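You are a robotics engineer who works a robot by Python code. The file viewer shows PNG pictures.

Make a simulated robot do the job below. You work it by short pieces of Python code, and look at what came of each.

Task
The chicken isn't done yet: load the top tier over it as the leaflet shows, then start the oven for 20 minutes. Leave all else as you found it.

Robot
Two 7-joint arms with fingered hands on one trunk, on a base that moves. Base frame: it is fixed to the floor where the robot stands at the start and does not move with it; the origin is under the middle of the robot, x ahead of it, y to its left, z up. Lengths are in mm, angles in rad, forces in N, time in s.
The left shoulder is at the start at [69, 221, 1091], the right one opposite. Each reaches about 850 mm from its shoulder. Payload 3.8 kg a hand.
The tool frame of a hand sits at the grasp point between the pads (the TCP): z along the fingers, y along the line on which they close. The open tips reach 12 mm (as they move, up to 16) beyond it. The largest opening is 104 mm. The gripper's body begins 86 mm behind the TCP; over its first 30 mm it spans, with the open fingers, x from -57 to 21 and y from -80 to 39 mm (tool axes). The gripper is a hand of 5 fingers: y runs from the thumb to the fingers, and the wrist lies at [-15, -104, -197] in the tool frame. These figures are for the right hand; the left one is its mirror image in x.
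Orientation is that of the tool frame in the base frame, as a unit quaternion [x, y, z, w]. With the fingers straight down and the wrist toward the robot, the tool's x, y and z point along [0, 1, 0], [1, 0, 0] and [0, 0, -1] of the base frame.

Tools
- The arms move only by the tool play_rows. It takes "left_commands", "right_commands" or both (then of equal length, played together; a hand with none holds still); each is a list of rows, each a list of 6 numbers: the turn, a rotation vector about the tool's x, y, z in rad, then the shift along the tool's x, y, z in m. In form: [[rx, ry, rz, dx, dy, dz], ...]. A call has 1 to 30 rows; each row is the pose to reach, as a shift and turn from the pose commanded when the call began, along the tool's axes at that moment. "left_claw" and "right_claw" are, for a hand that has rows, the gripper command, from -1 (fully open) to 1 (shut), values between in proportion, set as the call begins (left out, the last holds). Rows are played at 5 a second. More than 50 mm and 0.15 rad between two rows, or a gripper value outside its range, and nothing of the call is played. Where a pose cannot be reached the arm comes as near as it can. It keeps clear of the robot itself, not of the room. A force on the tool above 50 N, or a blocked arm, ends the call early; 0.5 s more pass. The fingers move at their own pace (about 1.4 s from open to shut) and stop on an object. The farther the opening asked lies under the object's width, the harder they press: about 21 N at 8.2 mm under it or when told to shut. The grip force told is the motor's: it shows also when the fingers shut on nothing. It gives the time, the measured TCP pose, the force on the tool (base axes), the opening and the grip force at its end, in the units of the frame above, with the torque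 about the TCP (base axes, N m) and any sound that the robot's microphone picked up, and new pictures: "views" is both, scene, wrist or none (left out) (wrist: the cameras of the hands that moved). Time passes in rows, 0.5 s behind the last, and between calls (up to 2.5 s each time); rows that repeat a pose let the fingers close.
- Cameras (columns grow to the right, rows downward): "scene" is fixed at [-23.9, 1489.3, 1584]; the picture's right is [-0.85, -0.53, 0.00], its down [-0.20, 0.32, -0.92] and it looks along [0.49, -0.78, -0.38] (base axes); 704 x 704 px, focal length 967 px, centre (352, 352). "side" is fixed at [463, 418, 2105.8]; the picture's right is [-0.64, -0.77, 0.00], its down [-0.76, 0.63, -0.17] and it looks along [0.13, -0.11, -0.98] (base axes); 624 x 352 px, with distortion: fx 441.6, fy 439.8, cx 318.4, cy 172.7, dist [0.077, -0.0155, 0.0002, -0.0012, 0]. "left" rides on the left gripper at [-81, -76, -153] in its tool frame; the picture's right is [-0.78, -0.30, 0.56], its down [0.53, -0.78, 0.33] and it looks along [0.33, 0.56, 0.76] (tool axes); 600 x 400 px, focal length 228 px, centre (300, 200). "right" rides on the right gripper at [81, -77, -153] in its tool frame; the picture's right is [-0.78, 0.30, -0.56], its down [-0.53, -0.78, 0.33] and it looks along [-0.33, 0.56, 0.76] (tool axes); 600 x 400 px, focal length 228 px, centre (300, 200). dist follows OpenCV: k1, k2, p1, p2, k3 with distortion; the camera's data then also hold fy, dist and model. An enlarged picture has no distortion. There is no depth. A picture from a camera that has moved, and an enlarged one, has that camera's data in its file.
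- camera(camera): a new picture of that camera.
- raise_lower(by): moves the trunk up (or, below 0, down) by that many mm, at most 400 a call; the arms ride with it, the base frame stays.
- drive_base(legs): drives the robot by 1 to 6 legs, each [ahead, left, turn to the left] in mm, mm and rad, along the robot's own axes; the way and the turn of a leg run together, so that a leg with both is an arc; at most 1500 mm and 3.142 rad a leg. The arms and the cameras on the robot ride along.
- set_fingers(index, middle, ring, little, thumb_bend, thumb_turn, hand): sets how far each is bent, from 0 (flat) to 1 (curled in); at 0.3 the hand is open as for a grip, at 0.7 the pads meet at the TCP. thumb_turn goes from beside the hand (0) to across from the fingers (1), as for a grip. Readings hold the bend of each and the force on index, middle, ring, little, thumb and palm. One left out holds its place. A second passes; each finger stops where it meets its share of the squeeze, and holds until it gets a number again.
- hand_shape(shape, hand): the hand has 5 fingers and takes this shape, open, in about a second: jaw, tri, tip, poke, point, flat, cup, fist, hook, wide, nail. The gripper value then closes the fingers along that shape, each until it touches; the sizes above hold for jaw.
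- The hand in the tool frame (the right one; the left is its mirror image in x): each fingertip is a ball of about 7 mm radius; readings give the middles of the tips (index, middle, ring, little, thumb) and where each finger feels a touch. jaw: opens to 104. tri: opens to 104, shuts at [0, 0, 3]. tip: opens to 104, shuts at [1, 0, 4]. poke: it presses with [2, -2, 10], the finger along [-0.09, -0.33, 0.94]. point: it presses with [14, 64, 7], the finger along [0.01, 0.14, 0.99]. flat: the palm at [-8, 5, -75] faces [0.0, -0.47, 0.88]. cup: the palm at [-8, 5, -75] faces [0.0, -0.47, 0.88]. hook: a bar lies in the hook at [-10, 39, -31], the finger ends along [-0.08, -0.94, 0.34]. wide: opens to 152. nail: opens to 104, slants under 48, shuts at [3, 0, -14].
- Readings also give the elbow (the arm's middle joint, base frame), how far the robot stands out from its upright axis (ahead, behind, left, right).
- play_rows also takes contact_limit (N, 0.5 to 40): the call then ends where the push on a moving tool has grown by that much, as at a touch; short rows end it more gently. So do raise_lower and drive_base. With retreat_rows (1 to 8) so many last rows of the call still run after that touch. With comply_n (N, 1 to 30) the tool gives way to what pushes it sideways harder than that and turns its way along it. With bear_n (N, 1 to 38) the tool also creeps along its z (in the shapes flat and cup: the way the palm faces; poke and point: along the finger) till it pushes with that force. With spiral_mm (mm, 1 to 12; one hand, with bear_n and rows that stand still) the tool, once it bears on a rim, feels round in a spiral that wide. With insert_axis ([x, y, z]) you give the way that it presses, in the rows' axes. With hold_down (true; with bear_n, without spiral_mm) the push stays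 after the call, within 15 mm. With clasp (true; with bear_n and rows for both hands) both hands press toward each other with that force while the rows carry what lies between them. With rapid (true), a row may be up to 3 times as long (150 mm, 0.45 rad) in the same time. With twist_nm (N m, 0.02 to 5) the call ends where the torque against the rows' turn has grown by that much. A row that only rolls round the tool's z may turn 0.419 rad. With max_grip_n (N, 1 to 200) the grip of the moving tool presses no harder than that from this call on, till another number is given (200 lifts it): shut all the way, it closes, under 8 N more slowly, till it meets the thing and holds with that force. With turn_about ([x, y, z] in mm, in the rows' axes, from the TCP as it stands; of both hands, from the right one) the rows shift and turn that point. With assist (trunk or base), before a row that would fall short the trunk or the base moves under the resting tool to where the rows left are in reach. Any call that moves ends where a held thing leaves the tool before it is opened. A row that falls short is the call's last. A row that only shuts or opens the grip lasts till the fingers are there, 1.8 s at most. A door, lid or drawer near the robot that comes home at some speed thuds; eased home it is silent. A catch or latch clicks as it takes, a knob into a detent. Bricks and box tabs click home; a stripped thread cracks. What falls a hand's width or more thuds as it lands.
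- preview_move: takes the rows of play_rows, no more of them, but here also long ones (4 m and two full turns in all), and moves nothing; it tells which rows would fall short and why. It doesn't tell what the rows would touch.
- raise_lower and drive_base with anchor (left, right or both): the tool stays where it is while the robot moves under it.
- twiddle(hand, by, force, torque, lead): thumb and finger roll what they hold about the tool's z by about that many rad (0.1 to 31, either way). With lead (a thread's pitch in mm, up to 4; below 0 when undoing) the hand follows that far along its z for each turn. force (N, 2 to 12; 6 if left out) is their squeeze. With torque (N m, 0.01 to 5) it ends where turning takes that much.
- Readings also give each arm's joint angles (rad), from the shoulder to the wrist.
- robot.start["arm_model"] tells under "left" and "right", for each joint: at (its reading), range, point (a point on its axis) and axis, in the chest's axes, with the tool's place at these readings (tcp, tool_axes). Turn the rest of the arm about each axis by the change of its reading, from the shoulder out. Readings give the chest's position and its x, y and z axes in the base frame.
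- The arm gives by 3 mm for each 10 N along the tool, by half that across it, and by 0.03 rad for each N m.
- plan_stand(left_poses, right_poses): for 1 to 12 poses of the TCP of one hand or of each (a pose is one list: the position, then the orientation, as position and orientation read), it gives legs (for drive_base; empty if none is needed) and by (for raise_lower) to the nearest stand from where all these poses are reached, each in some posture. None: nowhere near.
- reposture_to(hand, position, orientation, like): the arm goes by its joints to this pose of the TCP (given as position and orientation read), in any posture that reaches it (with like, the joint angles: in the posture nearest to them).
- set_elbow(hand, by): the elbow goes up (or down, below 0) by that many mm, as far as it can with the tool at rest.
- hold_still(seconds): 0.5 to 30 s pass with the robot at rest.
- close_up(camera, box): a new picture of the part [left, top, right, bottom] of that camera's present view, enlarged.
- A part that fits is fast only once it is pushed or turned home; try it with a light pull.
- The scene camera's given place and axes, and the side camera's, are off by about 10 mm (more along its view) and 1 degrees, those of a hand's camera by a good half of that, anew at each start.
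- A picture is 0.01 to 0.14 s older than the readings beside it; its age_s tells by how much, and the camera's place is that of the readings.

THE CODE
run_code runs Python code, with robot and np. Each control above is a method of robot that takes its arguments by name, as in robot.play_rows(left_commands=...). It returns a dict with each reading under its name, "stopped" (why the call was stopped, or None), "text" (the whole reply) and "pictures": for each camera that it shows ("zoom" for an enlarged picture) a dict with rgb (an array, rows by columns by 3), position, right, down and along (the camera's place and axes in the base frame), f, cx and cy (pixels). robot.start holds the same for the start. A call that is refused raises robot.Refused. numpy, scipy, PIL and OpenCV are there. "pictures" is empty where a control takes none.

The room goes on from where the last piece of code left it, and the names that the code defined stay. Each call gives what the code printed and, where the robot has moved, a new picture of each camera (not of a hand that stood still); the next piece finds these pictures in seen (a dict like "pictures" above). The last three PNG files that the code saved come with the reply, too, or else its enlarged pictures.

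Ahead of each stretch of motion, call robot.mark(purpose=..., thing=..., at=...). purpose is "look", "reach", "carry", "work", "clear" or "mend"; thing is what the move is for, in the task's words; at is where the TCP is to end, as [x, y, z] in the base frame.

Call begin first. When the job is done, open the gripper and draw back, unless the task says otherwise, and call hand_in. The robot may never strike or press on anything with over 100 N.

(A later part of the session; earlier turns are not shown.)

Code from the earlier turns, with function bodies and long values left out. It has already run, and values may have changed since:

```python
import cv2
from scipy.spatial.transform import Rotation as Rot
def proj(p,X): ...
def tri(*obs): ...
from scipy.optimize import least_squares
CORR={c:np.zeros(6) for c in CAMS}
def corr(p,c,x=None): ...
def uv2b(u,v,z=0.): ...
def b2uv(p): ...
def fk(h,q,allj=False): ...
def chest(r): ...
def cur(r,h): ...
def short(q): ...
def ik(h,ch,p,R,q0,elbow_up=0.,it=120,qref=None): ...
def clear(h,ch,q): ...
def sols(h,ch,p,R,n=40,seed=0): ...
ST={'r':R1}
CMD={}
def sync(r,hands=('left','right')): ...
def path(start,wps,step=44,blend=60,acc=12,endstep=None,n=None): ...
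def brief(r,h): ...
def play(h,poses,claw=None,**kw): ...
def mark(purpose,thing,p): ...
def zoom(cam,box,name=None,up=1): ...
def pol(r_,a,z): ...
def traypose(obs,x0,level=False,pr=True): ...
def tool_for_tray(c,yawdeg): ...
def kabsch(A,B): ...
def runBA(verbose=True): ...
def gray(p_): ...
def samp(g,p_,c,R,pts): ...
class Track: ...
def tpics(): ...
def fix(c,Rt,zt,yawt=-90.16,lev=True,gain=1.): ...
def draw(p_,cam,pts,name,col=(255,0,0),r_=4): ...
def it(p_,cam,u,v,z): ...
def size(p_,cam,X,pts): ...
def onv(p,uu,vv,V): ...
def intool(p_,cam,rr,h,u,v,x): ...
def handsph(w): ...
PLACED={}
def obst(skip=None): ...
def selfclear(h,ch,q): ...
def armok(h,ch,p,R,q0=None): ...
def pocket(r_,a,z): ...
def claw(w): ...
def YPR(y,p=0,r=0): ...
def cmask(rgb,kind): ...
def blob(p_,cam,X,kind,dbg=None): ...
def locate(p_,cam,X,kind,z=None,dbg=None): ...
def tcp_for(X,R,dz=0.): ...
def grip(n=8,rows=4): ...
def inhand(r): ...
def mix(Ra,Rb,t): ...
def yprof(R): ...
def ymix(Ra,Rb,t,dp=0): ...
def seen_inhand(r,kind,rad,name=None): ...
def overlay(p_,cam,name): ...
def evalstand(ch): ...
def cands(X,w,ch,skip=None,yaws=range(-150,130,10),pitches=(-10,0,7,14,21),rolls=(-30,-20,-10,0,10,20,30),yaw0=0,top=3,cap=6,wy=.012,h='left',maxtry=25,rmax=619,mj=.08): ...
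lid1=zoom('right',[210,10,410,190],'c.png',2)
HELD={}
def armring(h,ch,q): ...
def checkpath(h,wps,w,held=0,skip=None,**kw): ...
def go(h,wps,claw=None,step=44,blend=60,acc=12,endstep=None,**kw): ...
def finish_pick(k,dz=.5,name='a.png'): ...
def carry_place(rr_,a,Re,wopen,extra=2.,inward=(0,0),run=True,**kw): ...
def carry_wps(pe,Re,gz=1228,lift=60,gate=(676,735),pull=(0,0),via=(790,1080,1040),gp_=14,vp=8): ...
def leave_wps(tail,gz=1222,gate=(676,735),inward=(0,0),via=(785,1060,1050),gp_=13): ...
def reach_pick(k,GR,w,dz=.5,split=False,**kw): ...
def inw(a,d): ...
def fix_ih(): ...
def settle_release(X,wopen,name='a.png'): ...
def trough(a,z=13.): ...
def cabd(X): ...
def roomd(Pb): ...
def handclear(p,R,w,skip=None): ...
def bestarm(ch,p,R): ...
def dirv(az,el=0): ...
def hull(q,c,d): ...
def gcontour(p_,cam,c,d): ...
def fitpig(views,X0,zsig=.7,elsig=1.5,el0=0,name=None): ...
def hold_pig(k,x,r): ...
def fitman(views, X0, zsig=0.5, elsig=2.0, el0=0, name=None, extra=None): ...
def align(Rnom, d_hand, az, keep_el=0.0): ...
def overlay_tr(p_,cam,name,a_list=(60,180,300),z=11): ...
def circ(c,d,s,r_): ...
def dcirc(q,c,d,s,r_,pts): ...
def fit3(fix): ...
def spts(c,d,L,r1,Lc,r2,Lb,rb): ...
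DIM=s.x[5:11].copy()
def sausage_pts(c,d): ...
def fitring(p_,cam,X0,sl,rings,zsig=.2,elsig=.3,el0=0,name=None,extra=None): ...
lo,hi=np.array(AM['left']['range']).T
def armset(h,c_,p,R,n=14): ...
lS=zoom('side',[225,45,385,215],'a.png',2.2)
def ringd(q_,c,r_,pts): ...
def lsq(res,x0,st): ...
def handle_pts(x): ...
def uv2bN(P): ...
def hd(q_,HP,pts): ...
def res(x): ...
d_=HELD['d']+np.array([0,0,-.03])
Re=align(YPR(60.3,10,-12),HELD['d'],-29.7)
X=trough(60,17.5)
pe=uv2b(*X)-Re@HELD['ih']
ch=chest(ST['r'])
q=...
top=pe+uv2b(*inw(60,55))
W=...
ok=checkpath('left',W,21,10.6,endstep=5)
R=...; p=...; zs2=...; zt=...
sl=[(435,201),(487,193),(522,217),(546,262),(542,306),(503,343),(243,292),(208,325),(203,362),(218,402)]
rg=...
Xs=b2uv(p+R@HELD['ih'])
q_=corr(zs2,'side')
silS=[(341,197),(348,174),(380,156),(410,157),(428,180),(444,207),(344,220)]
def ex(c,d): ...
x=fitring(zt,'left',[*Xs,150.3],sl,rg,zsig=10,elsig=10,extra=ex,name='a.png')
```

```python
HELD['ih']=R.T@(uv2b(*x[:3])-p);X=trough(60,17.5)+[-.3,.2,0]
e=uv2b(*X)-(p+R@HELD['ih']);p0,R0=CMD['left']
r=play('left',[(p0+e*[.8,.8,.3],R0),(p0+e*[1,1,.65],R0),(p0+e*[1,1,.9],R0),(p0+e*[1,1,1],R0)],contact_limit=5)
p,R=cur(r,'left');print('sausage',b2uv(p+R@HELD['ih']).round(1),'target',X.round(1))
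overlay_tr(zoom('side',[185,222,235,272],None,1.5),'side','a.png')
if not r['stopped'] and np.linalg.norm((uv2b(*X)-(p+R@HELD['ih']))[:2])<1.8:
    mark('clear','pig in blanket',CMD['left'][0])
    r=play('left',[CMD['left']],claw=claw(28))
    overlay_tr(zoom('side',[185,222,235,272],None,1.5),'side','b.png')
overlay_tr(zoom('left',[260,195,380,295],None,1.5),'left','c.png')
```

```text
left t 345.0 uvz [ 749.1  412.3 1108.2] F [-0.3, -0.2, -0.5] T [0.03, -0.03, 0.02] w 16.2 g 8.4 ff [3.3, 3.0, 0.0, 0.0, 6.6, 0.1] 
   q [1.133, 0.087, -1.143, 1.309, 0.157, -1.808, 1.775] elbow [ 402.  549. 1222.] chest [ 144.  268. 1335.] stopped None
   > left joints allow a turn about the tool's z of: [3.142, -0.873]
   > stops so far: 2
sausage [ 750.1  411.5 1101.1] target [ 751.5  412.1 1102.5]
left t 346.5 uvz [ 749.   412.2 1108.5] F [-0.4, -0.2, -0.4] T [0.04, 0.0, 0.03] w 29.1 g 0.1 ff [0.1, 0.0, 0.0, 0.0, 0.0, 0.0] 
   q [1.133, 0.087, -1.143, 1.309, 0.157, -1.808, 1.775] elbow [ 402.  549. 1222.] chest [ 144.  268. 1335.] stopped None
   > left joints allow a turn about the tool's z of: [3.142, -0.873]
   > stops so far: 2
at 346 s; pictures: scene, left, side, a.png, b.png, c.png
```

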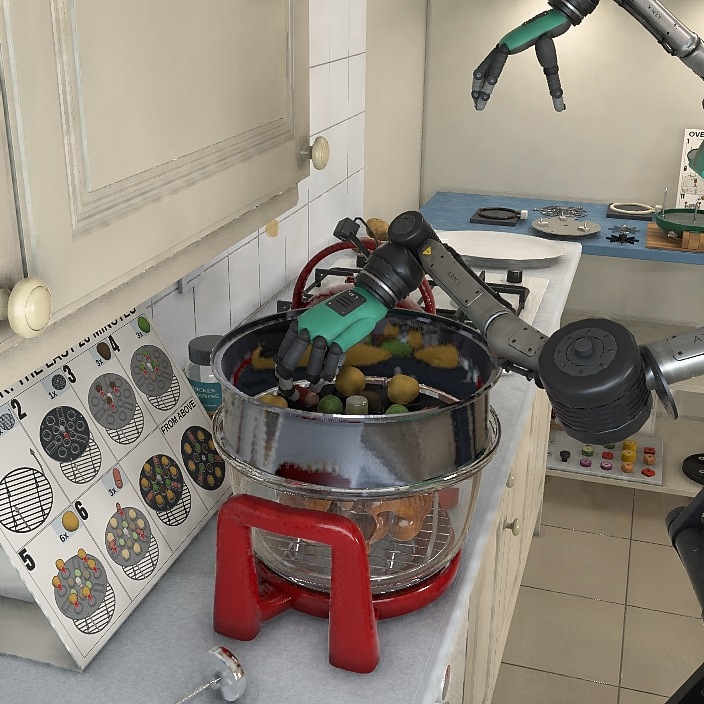

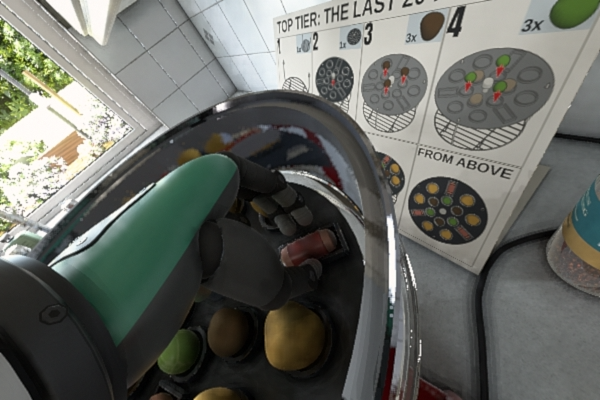

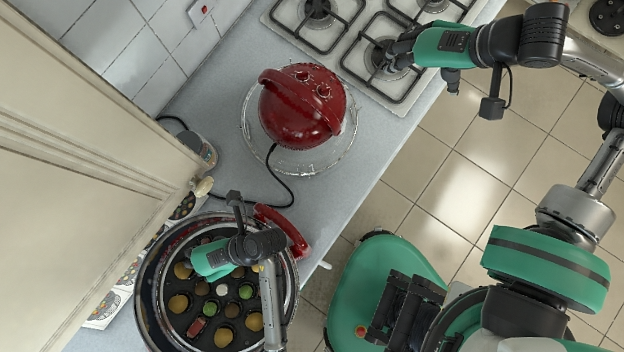

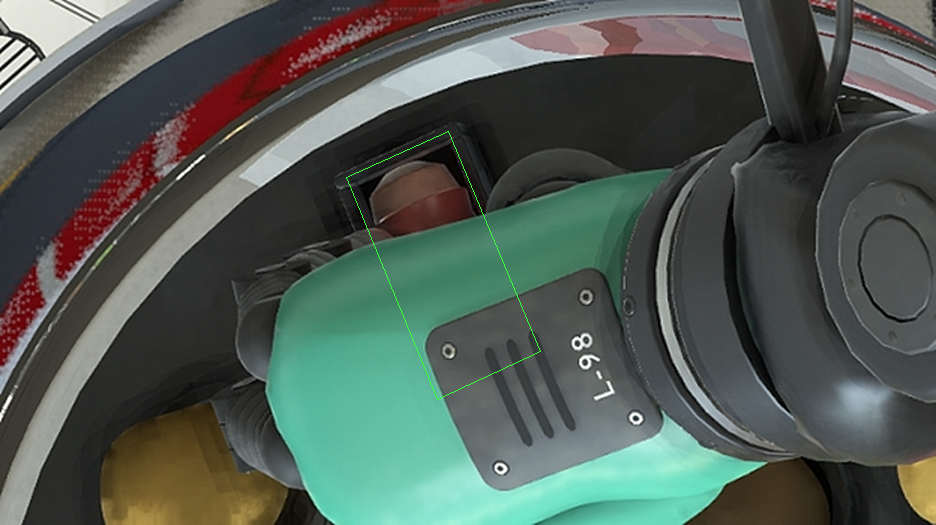

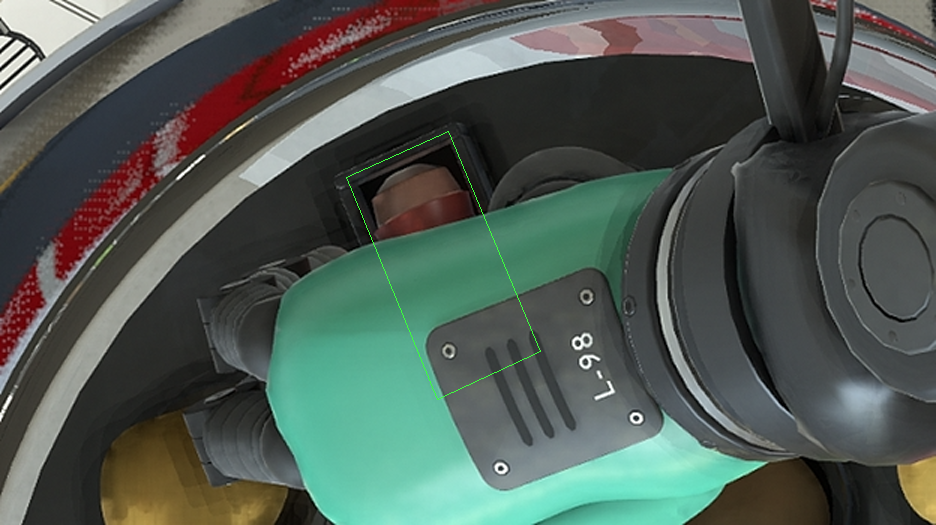

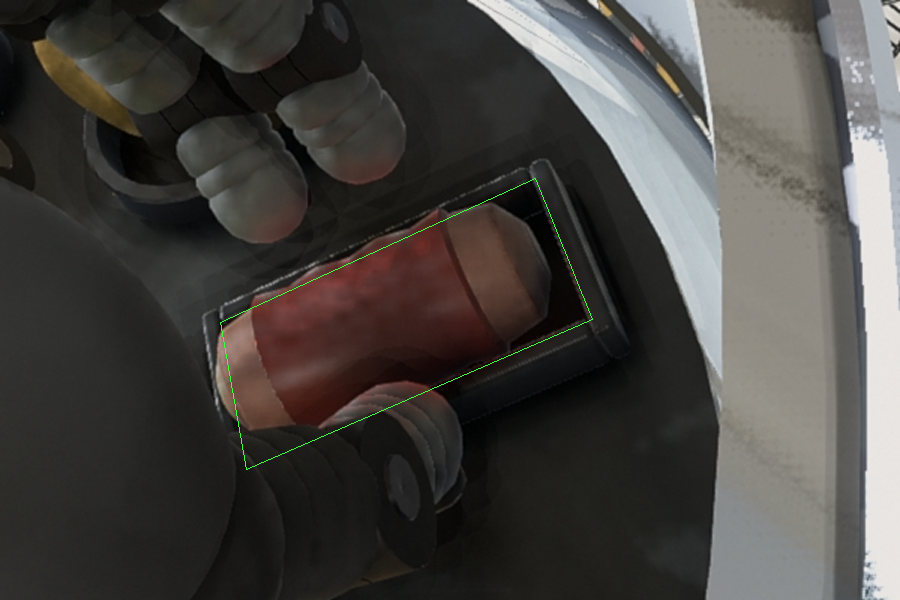

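```python
zt=zoom('left',[260,195,380,295],None,1.5)
sl=[(442,208),(493,204),(527,226),(550,272),(545,315),(507,347),(253,305),(220,335),(216,375),(235,418)]
rg=[(-DIM[4],DIM[5],[(441,211),(452,250),(476,300),(505,348)]),(DIM[4],DIM[5],[(252,308),(256,350),(272,388),(297,425)]),(-DIM[2],DIM[3],[(493,205),(500,240),(520,282),(543,314)])]
x=fitring(zt,'left',[751,412,1097,150.3],sl,rg,zsig=10,elsig=10,name='a.png')
for i,s_ in enumerate((-13,0,13)): PLACED['gC%d'%i]=[*(trough(60,11.5)+pol(s_,150.3,0)),10.6]
zoom('left',[270,0,600,280],'b.png',2)
```

```text
fit [ 750.4  412.2 1097.7  151.8   -0.4] rms 0.33
at 346 s; pictures: a.png, b.png
```

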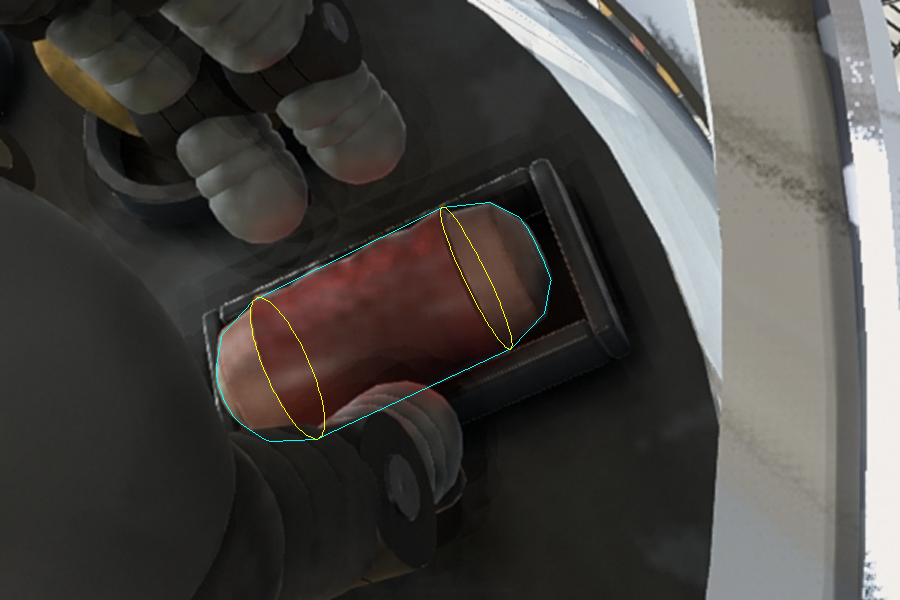

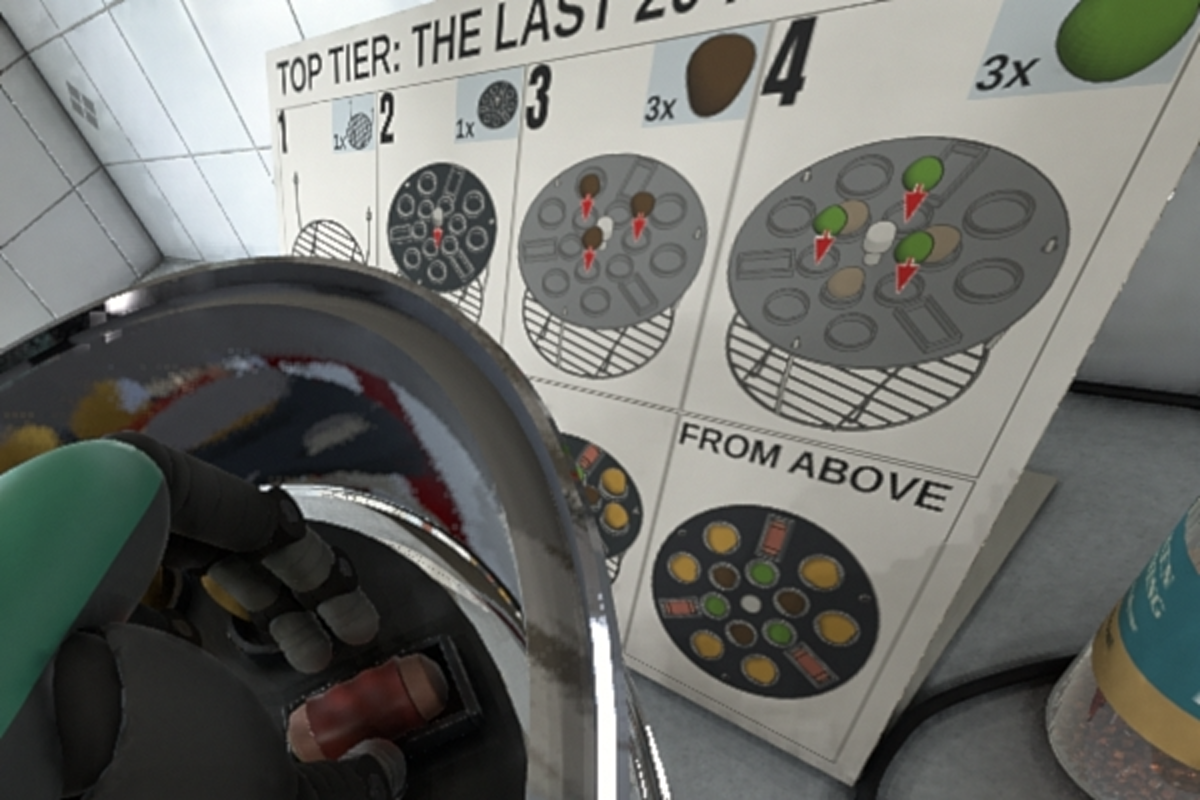

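```python
lid4=zoom('right',[150,125,300,260],'a.png',2)
lid5=zoom('right',[235,165,290,220],'b.png',1.7)
lidS=zoom('side',[285,58,345,108],'c.png',2)
```

```text
at 346 s; pictures: a.png, b.png, c.png
```

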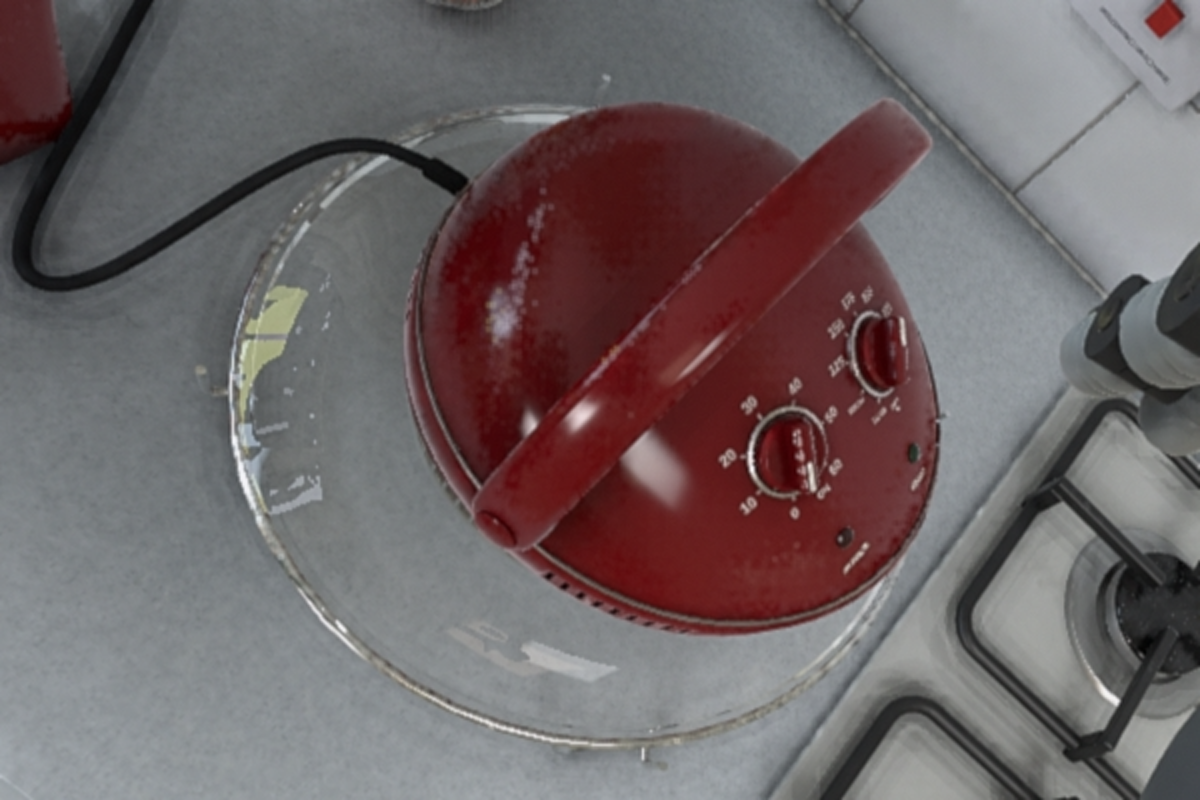

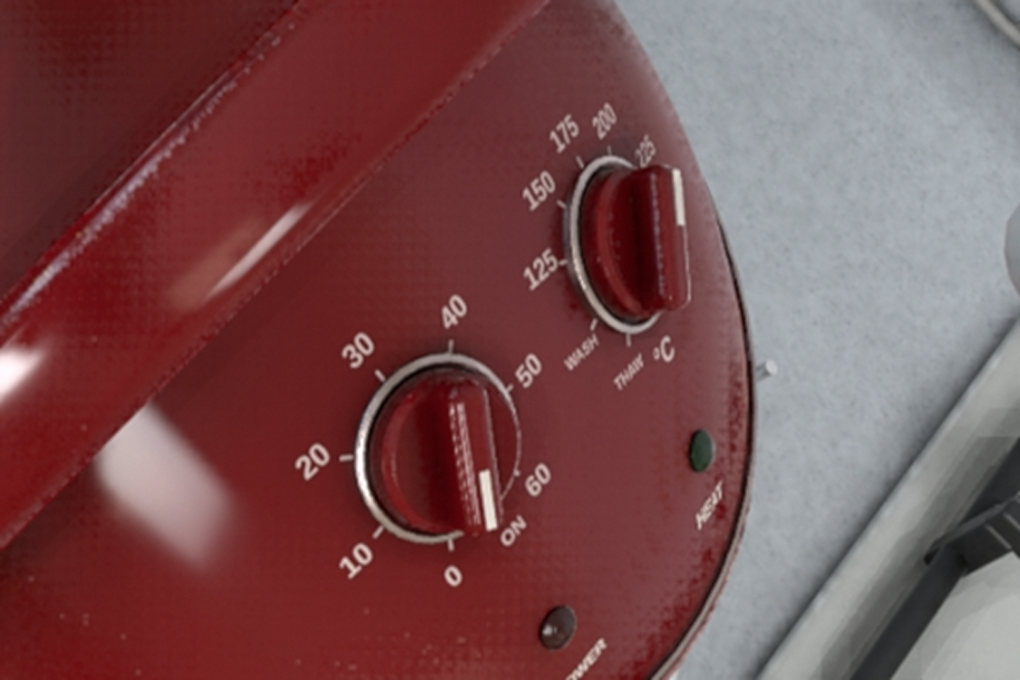

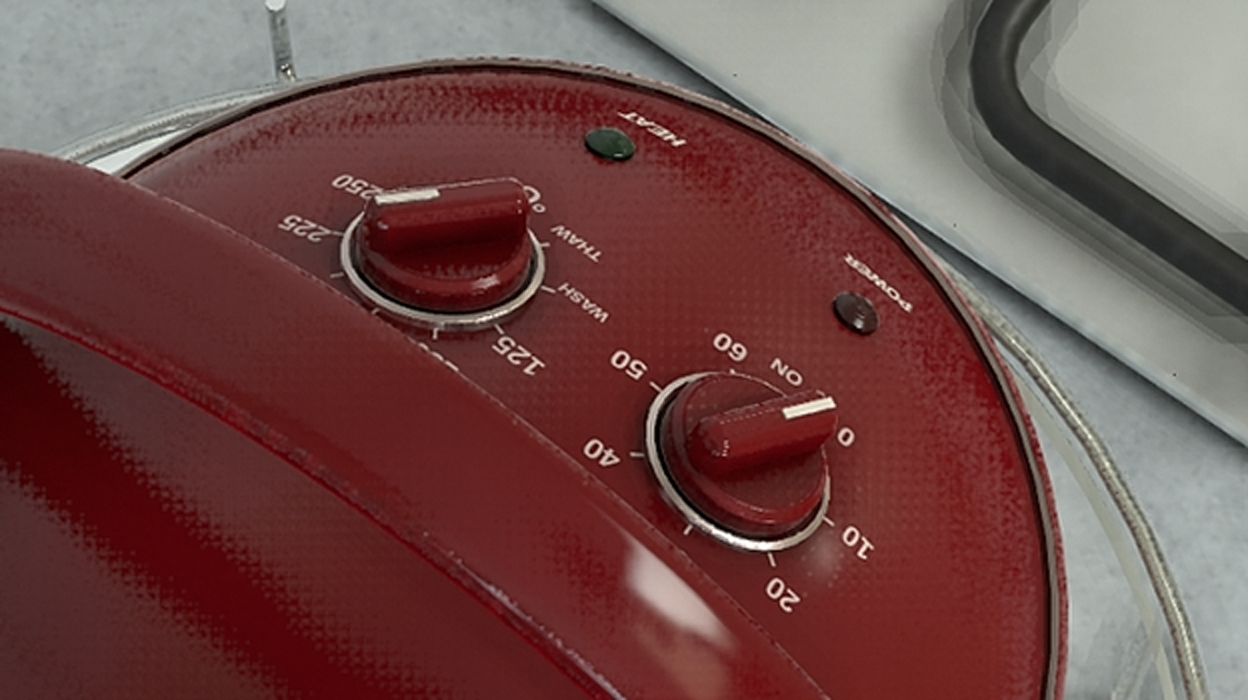

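```python
print(CORR)
F={'cap':[(lS,'side',845,391),(lid1,'right',643,528),(lid4,'right',493,527)],
'cord':[(lS,'side',551,446),(lid1,'right',416,288),(lid4,'right',464,186)],
'sleeve':[(lS,'side',531,480),(lid1,'right',362,268),(lid4,'right',427,164)],
'power':[(lidS,'side',856,312),(lid5,'right',558,628),(lid1,'right',818,487)],
'heat':[(lidS,'side',610,144),(lid5,'right',702,451)],
'pinA':[(lS,'side',705,597),(lid1,'right',287,522),(lid4,'right',200,371)],
'pinB':[(lS,'side',379,367),(lid1,'right',394,175),(lid4,'right',607,78)],
'pinC':[(lidS,'side',275,4),(lid5,'right',770,369)],
'tmark':[(lidS,'side',809,408),(lid5,'right',489,500)],
't20':[(lidS,'side',771,560),(lid5,'right',347,458)],'t10':[(lidS,'side',829,521),(lid5,'right',378,533)],'t30':[(lidS,'side',689,531),(lid5,'right',381,376)],
't40':[(lidS,'side',637,455),(lid5,'right',451,346)],'t50':[(lidS,'side',654,384),(lid5,'right',509,388)],'t60':[(lidS,'side',734,372),(lid5,'right',518,473)],
'Tmark':[(lidS,'side',408,197),(lid5,'right',678,198)],'T125':[(lidS,'side',500,329),(lid5,'right',562,263)],'Twash':[(lidS,'side',548,290),(lid5,'right',594,326)]}
def trif(ob,xr): return tri(*[(corr(p_,c,xr if c=='right' else None),u,v) for p_,c,u,v in ob])
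def res(xr):
    o=[]
    for k,ob in F.items():
        X_,_=trif(ob,xr)
        for p_,c,u,v in ob:
            q_=corr(p_,c,xr if c=='right' else None);o+=list((proj(q_,X_)-[u,v])*np.linalg.norm(X_-q_['position'])/q_['f']/.7)
    return o+list(xr[:3]/.01)+list(xr[3:]/4)
s=least_squares(res,np.zeros(6),x_scale=[.01]*3+[4]*3,loss='soft_l1');print(s.x.round(4),s.cost);XR=s.x
FP={}
for k,ob in F.items():
    X_,e=trif(ob,XR);FP[k]=b2uv(X_);print(k,FP[k].round(1),e.round(1))
zoom('right',[295,160,345,210],'a.png',1.2);zoom('right',[245,295,295,345],'b.png',1.2)
```

```text
{'scene': array([  0.008,   0.001,  -0.007,  -2.534, -12.002,   8.491]), 'side': array([ -0.003,  -0.   ,  -0.012,  13.555,  -2.203, -11.366]), 'left': array([ 0.003,  0.   , -0.001, -1.916,  0.135,  3.255]), 'right': array([-0.003,  0.004,  0.001,  2.591, -0.529, -0.07 ])}
[-0.003  0.002 -0.009 -0.644  2.935  7.648] 36.4129604617873
cap [ 668.8    8.9 1058.7] [3.3 2.9 0.5]
cord [ 789.4  117.  1008.9] [1.6 2.9 3. ]
sleeve [790.3 138.1 999.7] [0.2 0.1 0.3]
power [ 762.5  -90.5 1060.1] [0.2 0.3 0.3]
heat [ 816.7  -90.8 1060.2] [0.2 0.2]
pinA [674.5 130.8 958.7] [0.7 2.6 2.9]
pinB [911.  131.7 970.6] [0.3 0.5 0.6]
pinC [ 909.  -106.1  974.1] [0.6 0.6]
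tmark [ 751.8  -59.7 1094.8] [0.2 0.2]
t20 [ 743.   -36.2 1085.8] [0.3 0.3]
t10 [ 740.2  -50.1 1078.4] [0.2 0.2]
t30 [ 756.2  -30.2 1092.7] [0.3 0.3]
t40 [ 771.3  -35.9 1092.9] [0.1 0.1]
t50 [ 777.7  -49.9 1086.6] [0.1 0.1]
t60 [ 769.2  -62.2 1080.2] [0.2 0.2]
Tmark [ 829.3  -48.7 1099.2] [0.3 0.3]
T125 [ 804.4  -41.1 1090.6] [0.2 0.2]
Twash [ 803.7  -54.3 1083.7] [0.1 0.1]
at 346 s; pictures: a.png, b.png
```

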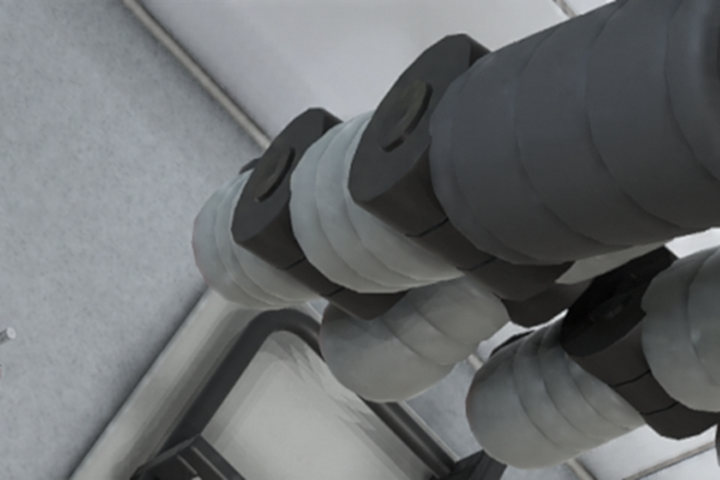

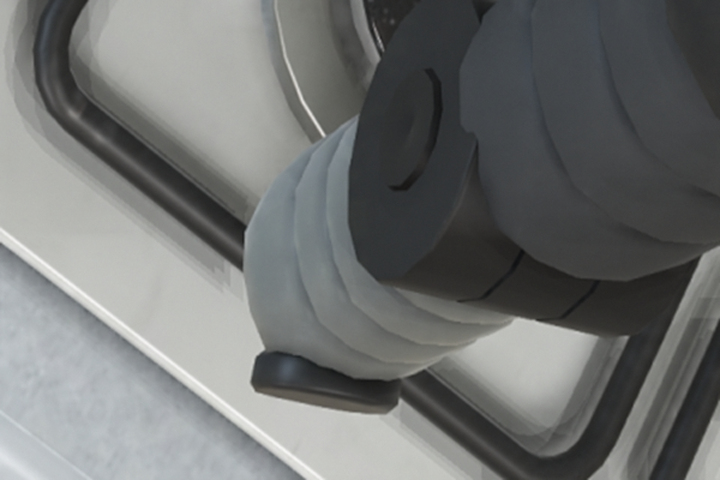

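```python
BAR=np.array([790,11.5,1183.5]);ch=chest(ST['r'])
def lidpose(c,rot,pi_,ih=(-5,0,-12)):
    R=YPR(90+rot,pi_,0);return uv2b(*c)-R@np.array(ih,float),R
def bestq(h,ch,p,R,q0,n=12):
    best=None
    for k in np.linspace(-1.2,1.2,n):
        qr=np.array(q0,float);qr[2]+=k;q,e,a=ik(h,ch,p,R,q0,it=40,qref=qr)
        if e<.5 and a<.005:
            m=np.minimum(q-lo,hi-q).min()
            if selfclear(h,ch,q)>20 and(best is None or m>best[0]): best=(round(float(m),2),q.round(2).tolist(),clear(h,ch,q)[1].tolist())
    return best
q0=np.array(ST['r']['right_joint angles']);print(q0)
for pi_ in (0,12,24):
    print('pitch',pi_)
    for c,rot in (((790,11.5,1183.5),0),((740,50,1400),-45),((640,250,1455),-85),((665,461,1455),-95),((665,461,1390),-95),((665,461,1390),-120)):
        p_,R_=lidpose(c,rot,pi_);S_=[(round(float(np.minimum(q-lo,hi-q).min()),2),q.round(2).tolist()) for q in sols('right',ch,p_,R_,n=14) if selfclear('right',ch,q)>20];S_.sort(reverse=True)
        sh=ch[0]+ch[1]@np.array([39.7,-221,0]);print('  ',c,rot,'reach',round(np.linalg.norm(p_+R_@[-15,-104,-197]-sh)),bestq('right',ch,p_,R_,q0),S_[:1])
```

```text
[ 1.084  1.822 -0.325  1.983 -1.307  1.581 -2.831]
pitch 0
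   (790, 11.5, 1183.5) 0 reach 593 None [(0.45, [1.61, 0.9, -1.5, 0.81, -0.98, 1.56, 1.72])]
   (740, 50, 1400) -45 reach 519 None [(0.27, [-0.41, 2.24, 0.62, 1.37, -0.75, 1.17, 2.74])]
   (640, 250, 1455) -85 reach 467 None [(0.09, [2.0, 0.6, -1.17, 1.64, -1.78, 1.91, -2.08])]
   (665, 461, 1455) -95 reach 603 None [(0.2, [2.17, -0.2, -1.45, 0.7, -1.8, 1.76, -2.03])]
   (665, 461, 1390) -95 reach 573 None [(0.27, [2.05, -0.07, -1.47, 1.0, -1.85, 1.74, -1.85])]
   (665, 461, 1390) -120 reach 610 None [(0.08, [2.09, -0.33, -1.56, 0.6, -1.84, 1.9, -1.64])]
pitch 12
   (790, 11.5, 1183.5) 0 reach 602 None [(0.47, [1.81, 0.86, -2.1, 0.7, -0.35, 1.51, 1.48])]
   (740, 50, 1400) -45 reach 490 None [(0.43, [-0.26, 2.12, 0.5, 1.53, 2.43, -0.96, -0.44])]
   (640, 250, 1455) -85 reach 425 None [(0.16, [1.97, 0.67, -1.16, 1.83, -1.93, 1.85, -2.01])]
   (665, 461, 1455) -95 reach 573 None [(0.28, [2.16, -0.1, -1.48, 1.0, -1.95, 1.73, -1.87])]
   (665, 461, 1390) -95 reach 544 (0.28, [2.03, -0.02, -1.48, 1.21, -2.03, 1.73, -1.73], [475.0, 149.0, 1466.0]) [(0.28, [2.04, -0.02, -1.49, 1.21, -2.02, 1.72, -1.72])]
   (665, 461, 1390) -120 reach 597 None [(0.1, [2.11, -0.3, -1.65, 0.77, -1.92, 1.9, -1.55])]
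pitch 24
   (790, 11.5, 1183.5) 0 reach 613 None [(0.22, [1.77, 0.79, -2.35, 0.55, 0.1, 1.61, 1.32])]
   (740, 50, 1400) -45 reach 463 None [(0.46, [-0.14, 1.96, 0.42, 1.66, 2.41, -0.78, -0.48])]
   (640, 250, 1455) -85 reach 384 (0.25, [1.98, 0.74, -1.21, 2.01, -2.09, 1.76, -1.93], [471.0, -70.0, 1437.0]) [(0.22, [1.93, 0.73, -1.16, 2.01, -2.12, 1.79, -1.95])]
   (665, 461, 1455) -95 reach 545 None [(0.28, [2.15, -0.04, -1.5, 1.21, -2.13, 1.73, -1.75])]
   (665, 461, 1390) -95 reach 518 (0.24, [1.99, 0.0, -1.48, 1.37, -2.27, 1.77, -1.65], [483.0, 143.0, 1453.0]) [(0.33, [2.11, 0.0, -1.62, 1.37, -2.11, 1.68, -1.58])]
   (665, 461, 1390) -120 reach 585 None [(0.08, [2.11, -0.31, -1.7, 0.89, -2.06, 1.93, -1.48])]
at 346 s; pictures: none, as the robot has not moved
```

```python
PI_=10
def ikc(h,ch,p,R,q,g=.25):
    mid=(lo+hi)/2;x=(q-mid)/((hi-lo)/2);qr=q-g*x**5*(hi-lo)/2
    return ik(h,ch,p,R,q,it=24,qref=qr)
pgL,RgL=lidpose(BAR,0,PI_)
def carry_lid(rot=-92,zc=1452):
    return [(*lidpose(BAR+[0,0,70],0,PI_),40),(*lidpose((735,45,1385),rot*.42,PI_),90),(*lidpose((640,250,zc),rot*.9,PI_),110),(*lidpose((662,461,zc),rot,PI_),30),(*lidpose((665,461,1410),rot,PI_),)]
Wc=carry_lid();ps=path((pgL,RgL),Wc)
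for qs_ in ([1.6,.9,-1.5,.8,2.16,-1.56,-1.42],[1.0,1.1,-.8,.8,1.5,-1.5,-1.2],[.3,1.5,.1,.8,1.,-1.4,-1.2]):
    q,e,a=ik('right',ch,pgL,RgL,qs_,it=60,qref=qs_);print('start',q.round(2),clear('right',ch,q));Q=[q]
    for p_,R_ in ps:
        q,e,a=ikc('right',ch,p_,R_,q);Q.append(q)
        if e>1: print('short',b2uv(p_).round(),e)
    Q=np.array(Q);print(Q[::5].round(2),Q[-1].round(2),np.minimum(Q-lo,hi-Q).min(0).round(2),min(selfclear('right',ch,q) for q in Q))
```

```text
start [ 1.54  0.9  -1.43  0.73  2.29 -1.59 -1.51] ({'counter': 247, 'cab': 204, 'knobs': 250, 'ring': 235}, array([ 472., -104., 1332.]))
[[ 1.54  0.9  -1.43  0.73  2.29 -1.59 -1.51]
 [ 1.58  1.07 -1.13  1.12  2.07 -1.52 -0.96]
 [ 1.75  1.17 -1.09  1.73  1.64 -1.38  0.14]
 [ 2.08  0.57 -1.32  1.71  1.29 -1.74  1.15]
 [ 2.16 -0.04 -1.54  1.09  1.28 -1.67  1.3 ]] [ 2.14 -0.02 -1.57  1.15  1.28 -1.64  1.35] [0.79 0.36 1.   0.66 0.57 0.26 1.49] 82
start [ 1.26  0.79 -0.67  0.73  1.75 -1.76 -1.42] ({'counter': 247, 'cab': 204, 'knobs': 250, 'ring': 235}, array([ 478.,  -86., 1288.]))
[[ 1.26  0.79 -0.67  0.73  1.75 -1.76 -1.42]
 [ 1.34  0.97 -0.69  1.12  1.83 -1.66 -0.91]
 [ 1.51  1.09 -0.77  1.73  1.53 -1.5   0.14]
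 [ 1.96  0.54 -1.18  1.71  1.19 -1.82  1.12]
 [ 2.13 -0.04 -1.48  1.09  1.22 -1.7   1.29]] [ 2.11 -0.02 -1.53  1.15  1.24 -1.67  1.34] [0.83 0.36 1.04 0.66 1.04 0.18 1.58] 86
start [ 1.16  0.61 -0.13  0.73  1.26 -1.93 -1.44] ({'counter': 247, 'cab': 204, 'knobs': 250, 'ring': 235}, array([ 489.,  -54., 1264.]))
[[ 1.16  0.61 -0.13  0.73  1.26 -1.93 -1.44]
 [ 1.2   0.81 -0.31  1.12  1.54 -1.82 -0.89]
 [ 1.34  0.98 -0.52  1.73  1.41 -1.62  0.13]
 [ 1.88  0.5  -1.09  1.71  1.11 -1.89  1.09]
 [ 2.1  -0.05 -1.44  1.09  1.18 -1.72  1.28]] [ 2.09 -0.02 -1.5   1.15  1.2  -1.69  1.33] [0.86 0.36 1.07 0.66 1.29 0.06 1.57] 89
at 346 s; pictures: none, as the robot has not moved
```

```python
hovL=pgL+[0,0,85]+uv2b(-15,-15)
qh,e,a=ik('right',ch,hovL,RgL,[1.6,1.0,-1.3,1.1,2.1,-1.55,-1.2],it=60,qref=[1.6,1.0,-1.3,1.1,2.1,-1.55,-1.2]);print(qh.round(2),e)
for t in np.linspace(0,1,9):
    q=q0*(1-t)+qh*t;pp,RR=fk('right',q);P=ch[0]+ch[1]@pp;Rw=ch[1]@RR;H=handsph(104)*[-1,1,1,1];Xh=b2uv(P+H[:,:3]@Rw.T)
    print(round(t,2),b2uv(P).round(),'minz',(Xh[:,2]-H[:,3]).min().round(),'max u,v',(Xh[:,:2]+H[:,3:]).max(0).round(),clear('right',ch,q),selfclear('right',ch,q))
p,R=CMD['left'];top=p+uv2b(*inw(60,55));top[2]=1212;Rpk=YPR(-20,20,0);ppk=uv2b(410,830,1200)
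WL=[(p+[0,0,48]+uv2b(*inw(60,14)),YPR(59,11,-13),22),(top,YPR(48,13,-15),45),(uv2b(585,620,1235),YPR(15,16,-10),110),(ppk,Rpk)]
ok=checkpath('left',WL,29)
```

```text
[ 1.63  0.92 -1.26  0.74  2.17 -1.75 -1.38] 5.605637319182512e-13
0.0 [ 571.  -65. 1395.] minz 1384.0 max u,v [642.  26.] ({'counter': 464, 'cab': 356, 'knobs': 357, 'ring': 398}, array([ 245., -228., 1390.])) 241
0.12 [ 611.   32. 1474.] minz 1452.0 max u,v [681.  59.] ({'counter': 464, 'cab': 260, 'knobs': 275, 'ring': 384}, array([ 274., -228., 1371.])) 288
0.25 [ 654.   28. 1604.] minz 1508.0 max u,v [725.  41.] ({'counter': 444, 'cab': 247, 'knobs': 331, 'ring': 398}, array([ 304., -223., 1356.])) 289
0.38 [ 731.  -77. 1680.] minz 1482.0 max u,v [800. -63.] ({'counter': 422, 'cab': 333, 'knobs': 424, 'ring': 398}, array([ 335., -213., 1345.])) 287
0.5 [ 831. -200. 1634.] minz 1454.0 max u,v [ 894. -137.] ({'counter': 405, 'cab': 416, 'knobs': 454, 'ring': 398}, array([ 365., -200., 1338.])) 281
0.62 [ 907. -250. 1491.] minz 1381.0 max u,v [ 957. -138.] ({'counter': 394, 'cab': 421, 'knobs': 436, 'ring': 398}, array([ 394., -182., 1336.])) 272
0.75 [ 917. -201. 1335.] minz 1295.0 max u,v [ 956. -107.] ({'counter': 389, 'cab': 383, 'knobs': 405, 'ring': 398}, array([ 421., -161., 1339.])) 262
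0.88 [ 861.  -95. 1249.] minz 1226.0 max u,v [888. -19.] ({'counter': 332, 'cab': 285, 'knobs': 324, 'ring': 362}, array([ 446., -137., 1345.])) 251
1.0 [ 770.   -1. 1257.] minz 1236.0 max u,v [833.  66.] ({'counter': 332, 'cab': 201, 'knobs': 226, 'ring': 265}, array([ 466., -110., 1355.])) 239
{'counter': (200, 0), 'cab': (51, 1), 'knobs': (40, 2), 'ring': (32, 8), 'items': (7, 0), 'handleL': (138, 8), 'sill': (490, 17), 'self': (129, 0), 'armcab': (38, 2), 'armring': (21, 0), 'ik': (0, 17)}
18 rows: every row is in reach
at 346 s; pictures: scene, side
```

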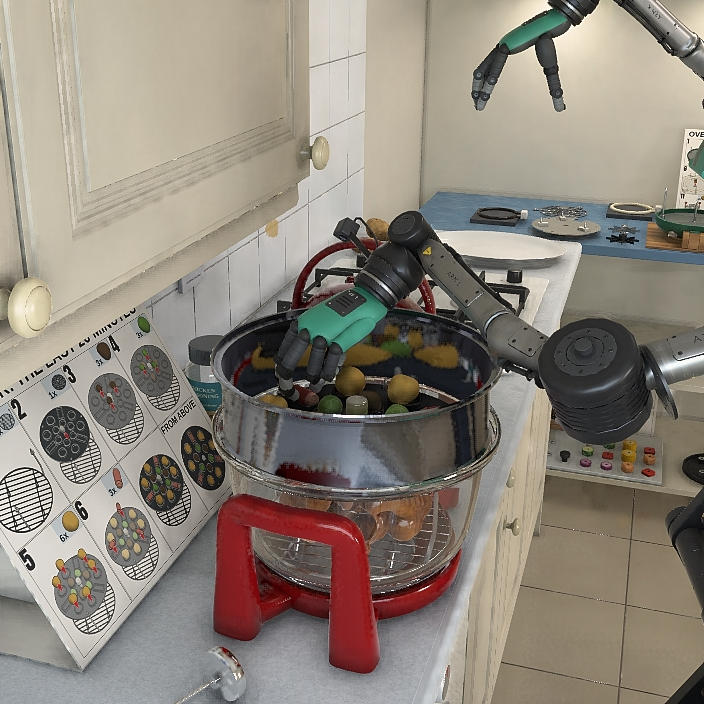

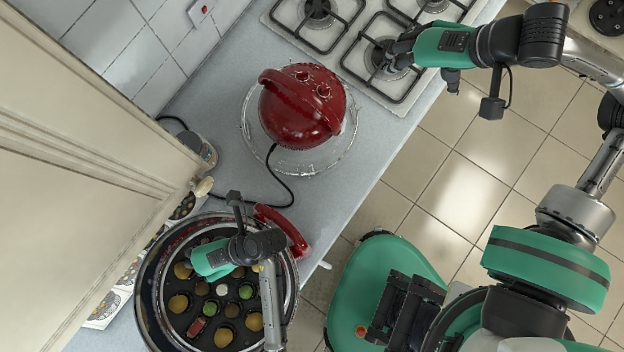

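```python
mark('clear','top tier',ppk)
r=go('left',WL)
zs=zoom('side',[135,215,310,352],'a.png',2)
```

```text
left t 350.6 uvz [ 410.2  827.1 1200.5] F [0.0, -0.8, 0.9] T [0.0, 0.03, -0.01] w 29.1 g 0.0 ff [0.0, 0.0, 0.0, 0.0, 0.1, 0.0] 
   q [1.388, 2.065, -1.421, 1.833, 2.506, -0.909, -1.112] elbow [ -28.  735. 1360.] chest [ 143.  268. 1335.] stopped None
   > left joints allow a turn about the tool's z of: [1.745, -1.047]
   > stops so far: 2
at 351 s; pictures: scene, left, side, a.png
```

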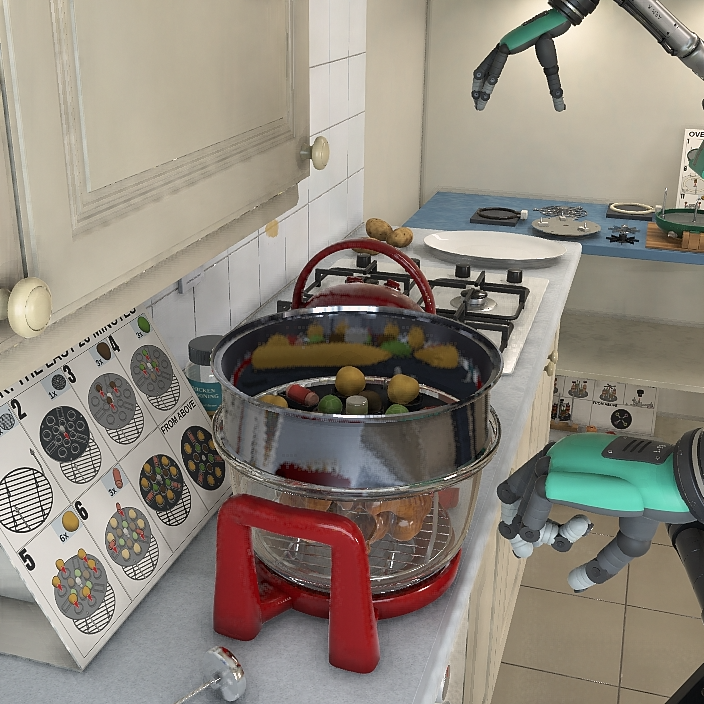

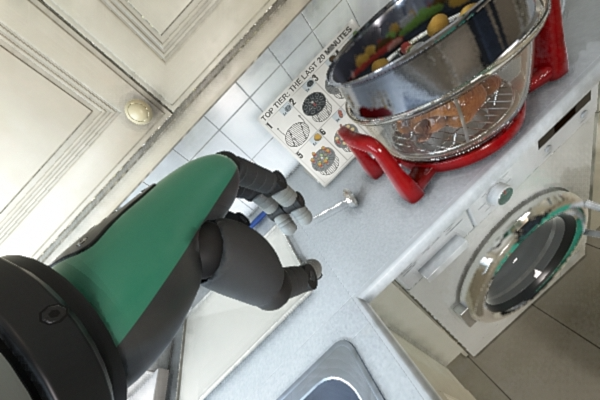

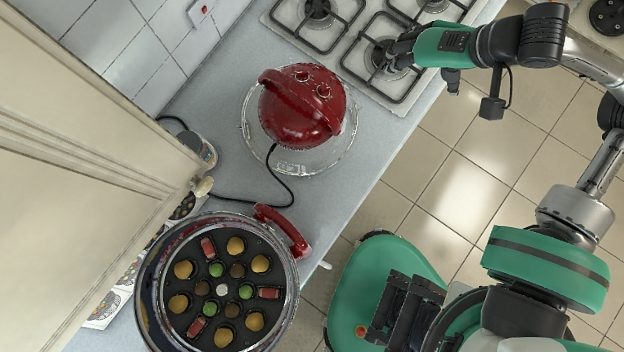

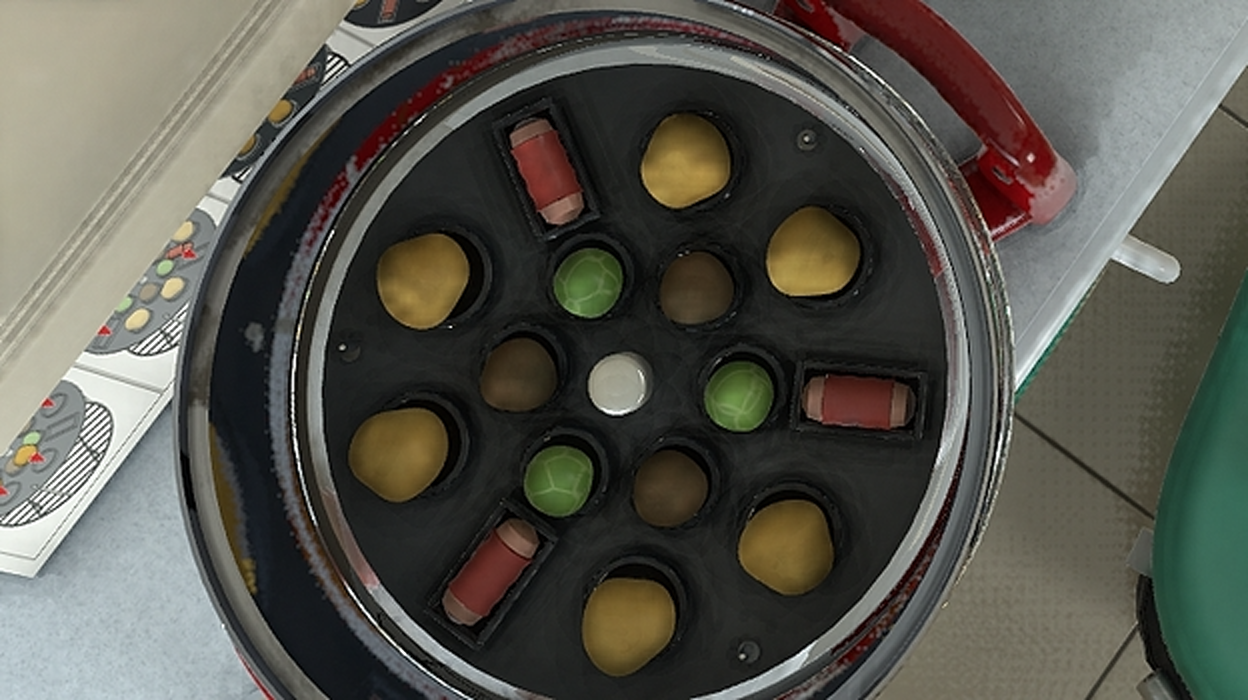

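```python
ringC=zoom('scene',[195,270,520,470],'a.png',1.8);ringS=zs;ringL=zoom('left',[310,0,570,170],'b.png',1.8)
mark('reach','oven lid',pgL)
try:
    r=robot.reposture_to(hand='right',position=hovL.tolist(),orientation=Rot.from_matrix(RgL).as_quat().tolist(),like=qh.round(3).tolist());sync(r,('right',));brief(r,'right')
except robot.Refused as e: print('refused',e)
```

```text
right t 355.7 uvz [ 770.    -1.9 1257.4] F [-0.6, -0.3, 0.7] T [-0.01, 0.02, -0.01] w 103.9 g 0.0 ff [0.1, 0.1, 0.1, 0.1, 0.1, 0.0] 
   q [1.571, 0.908, -1.121, 0.742, 2.075, -1.777, -1.358] elbow [ 467. -108. 1348.] chest [ 143.  268. 1336.] stopped None
   > stops so far: 2
at 356 s; pictures: scene, right, side, a.png, b.png
```

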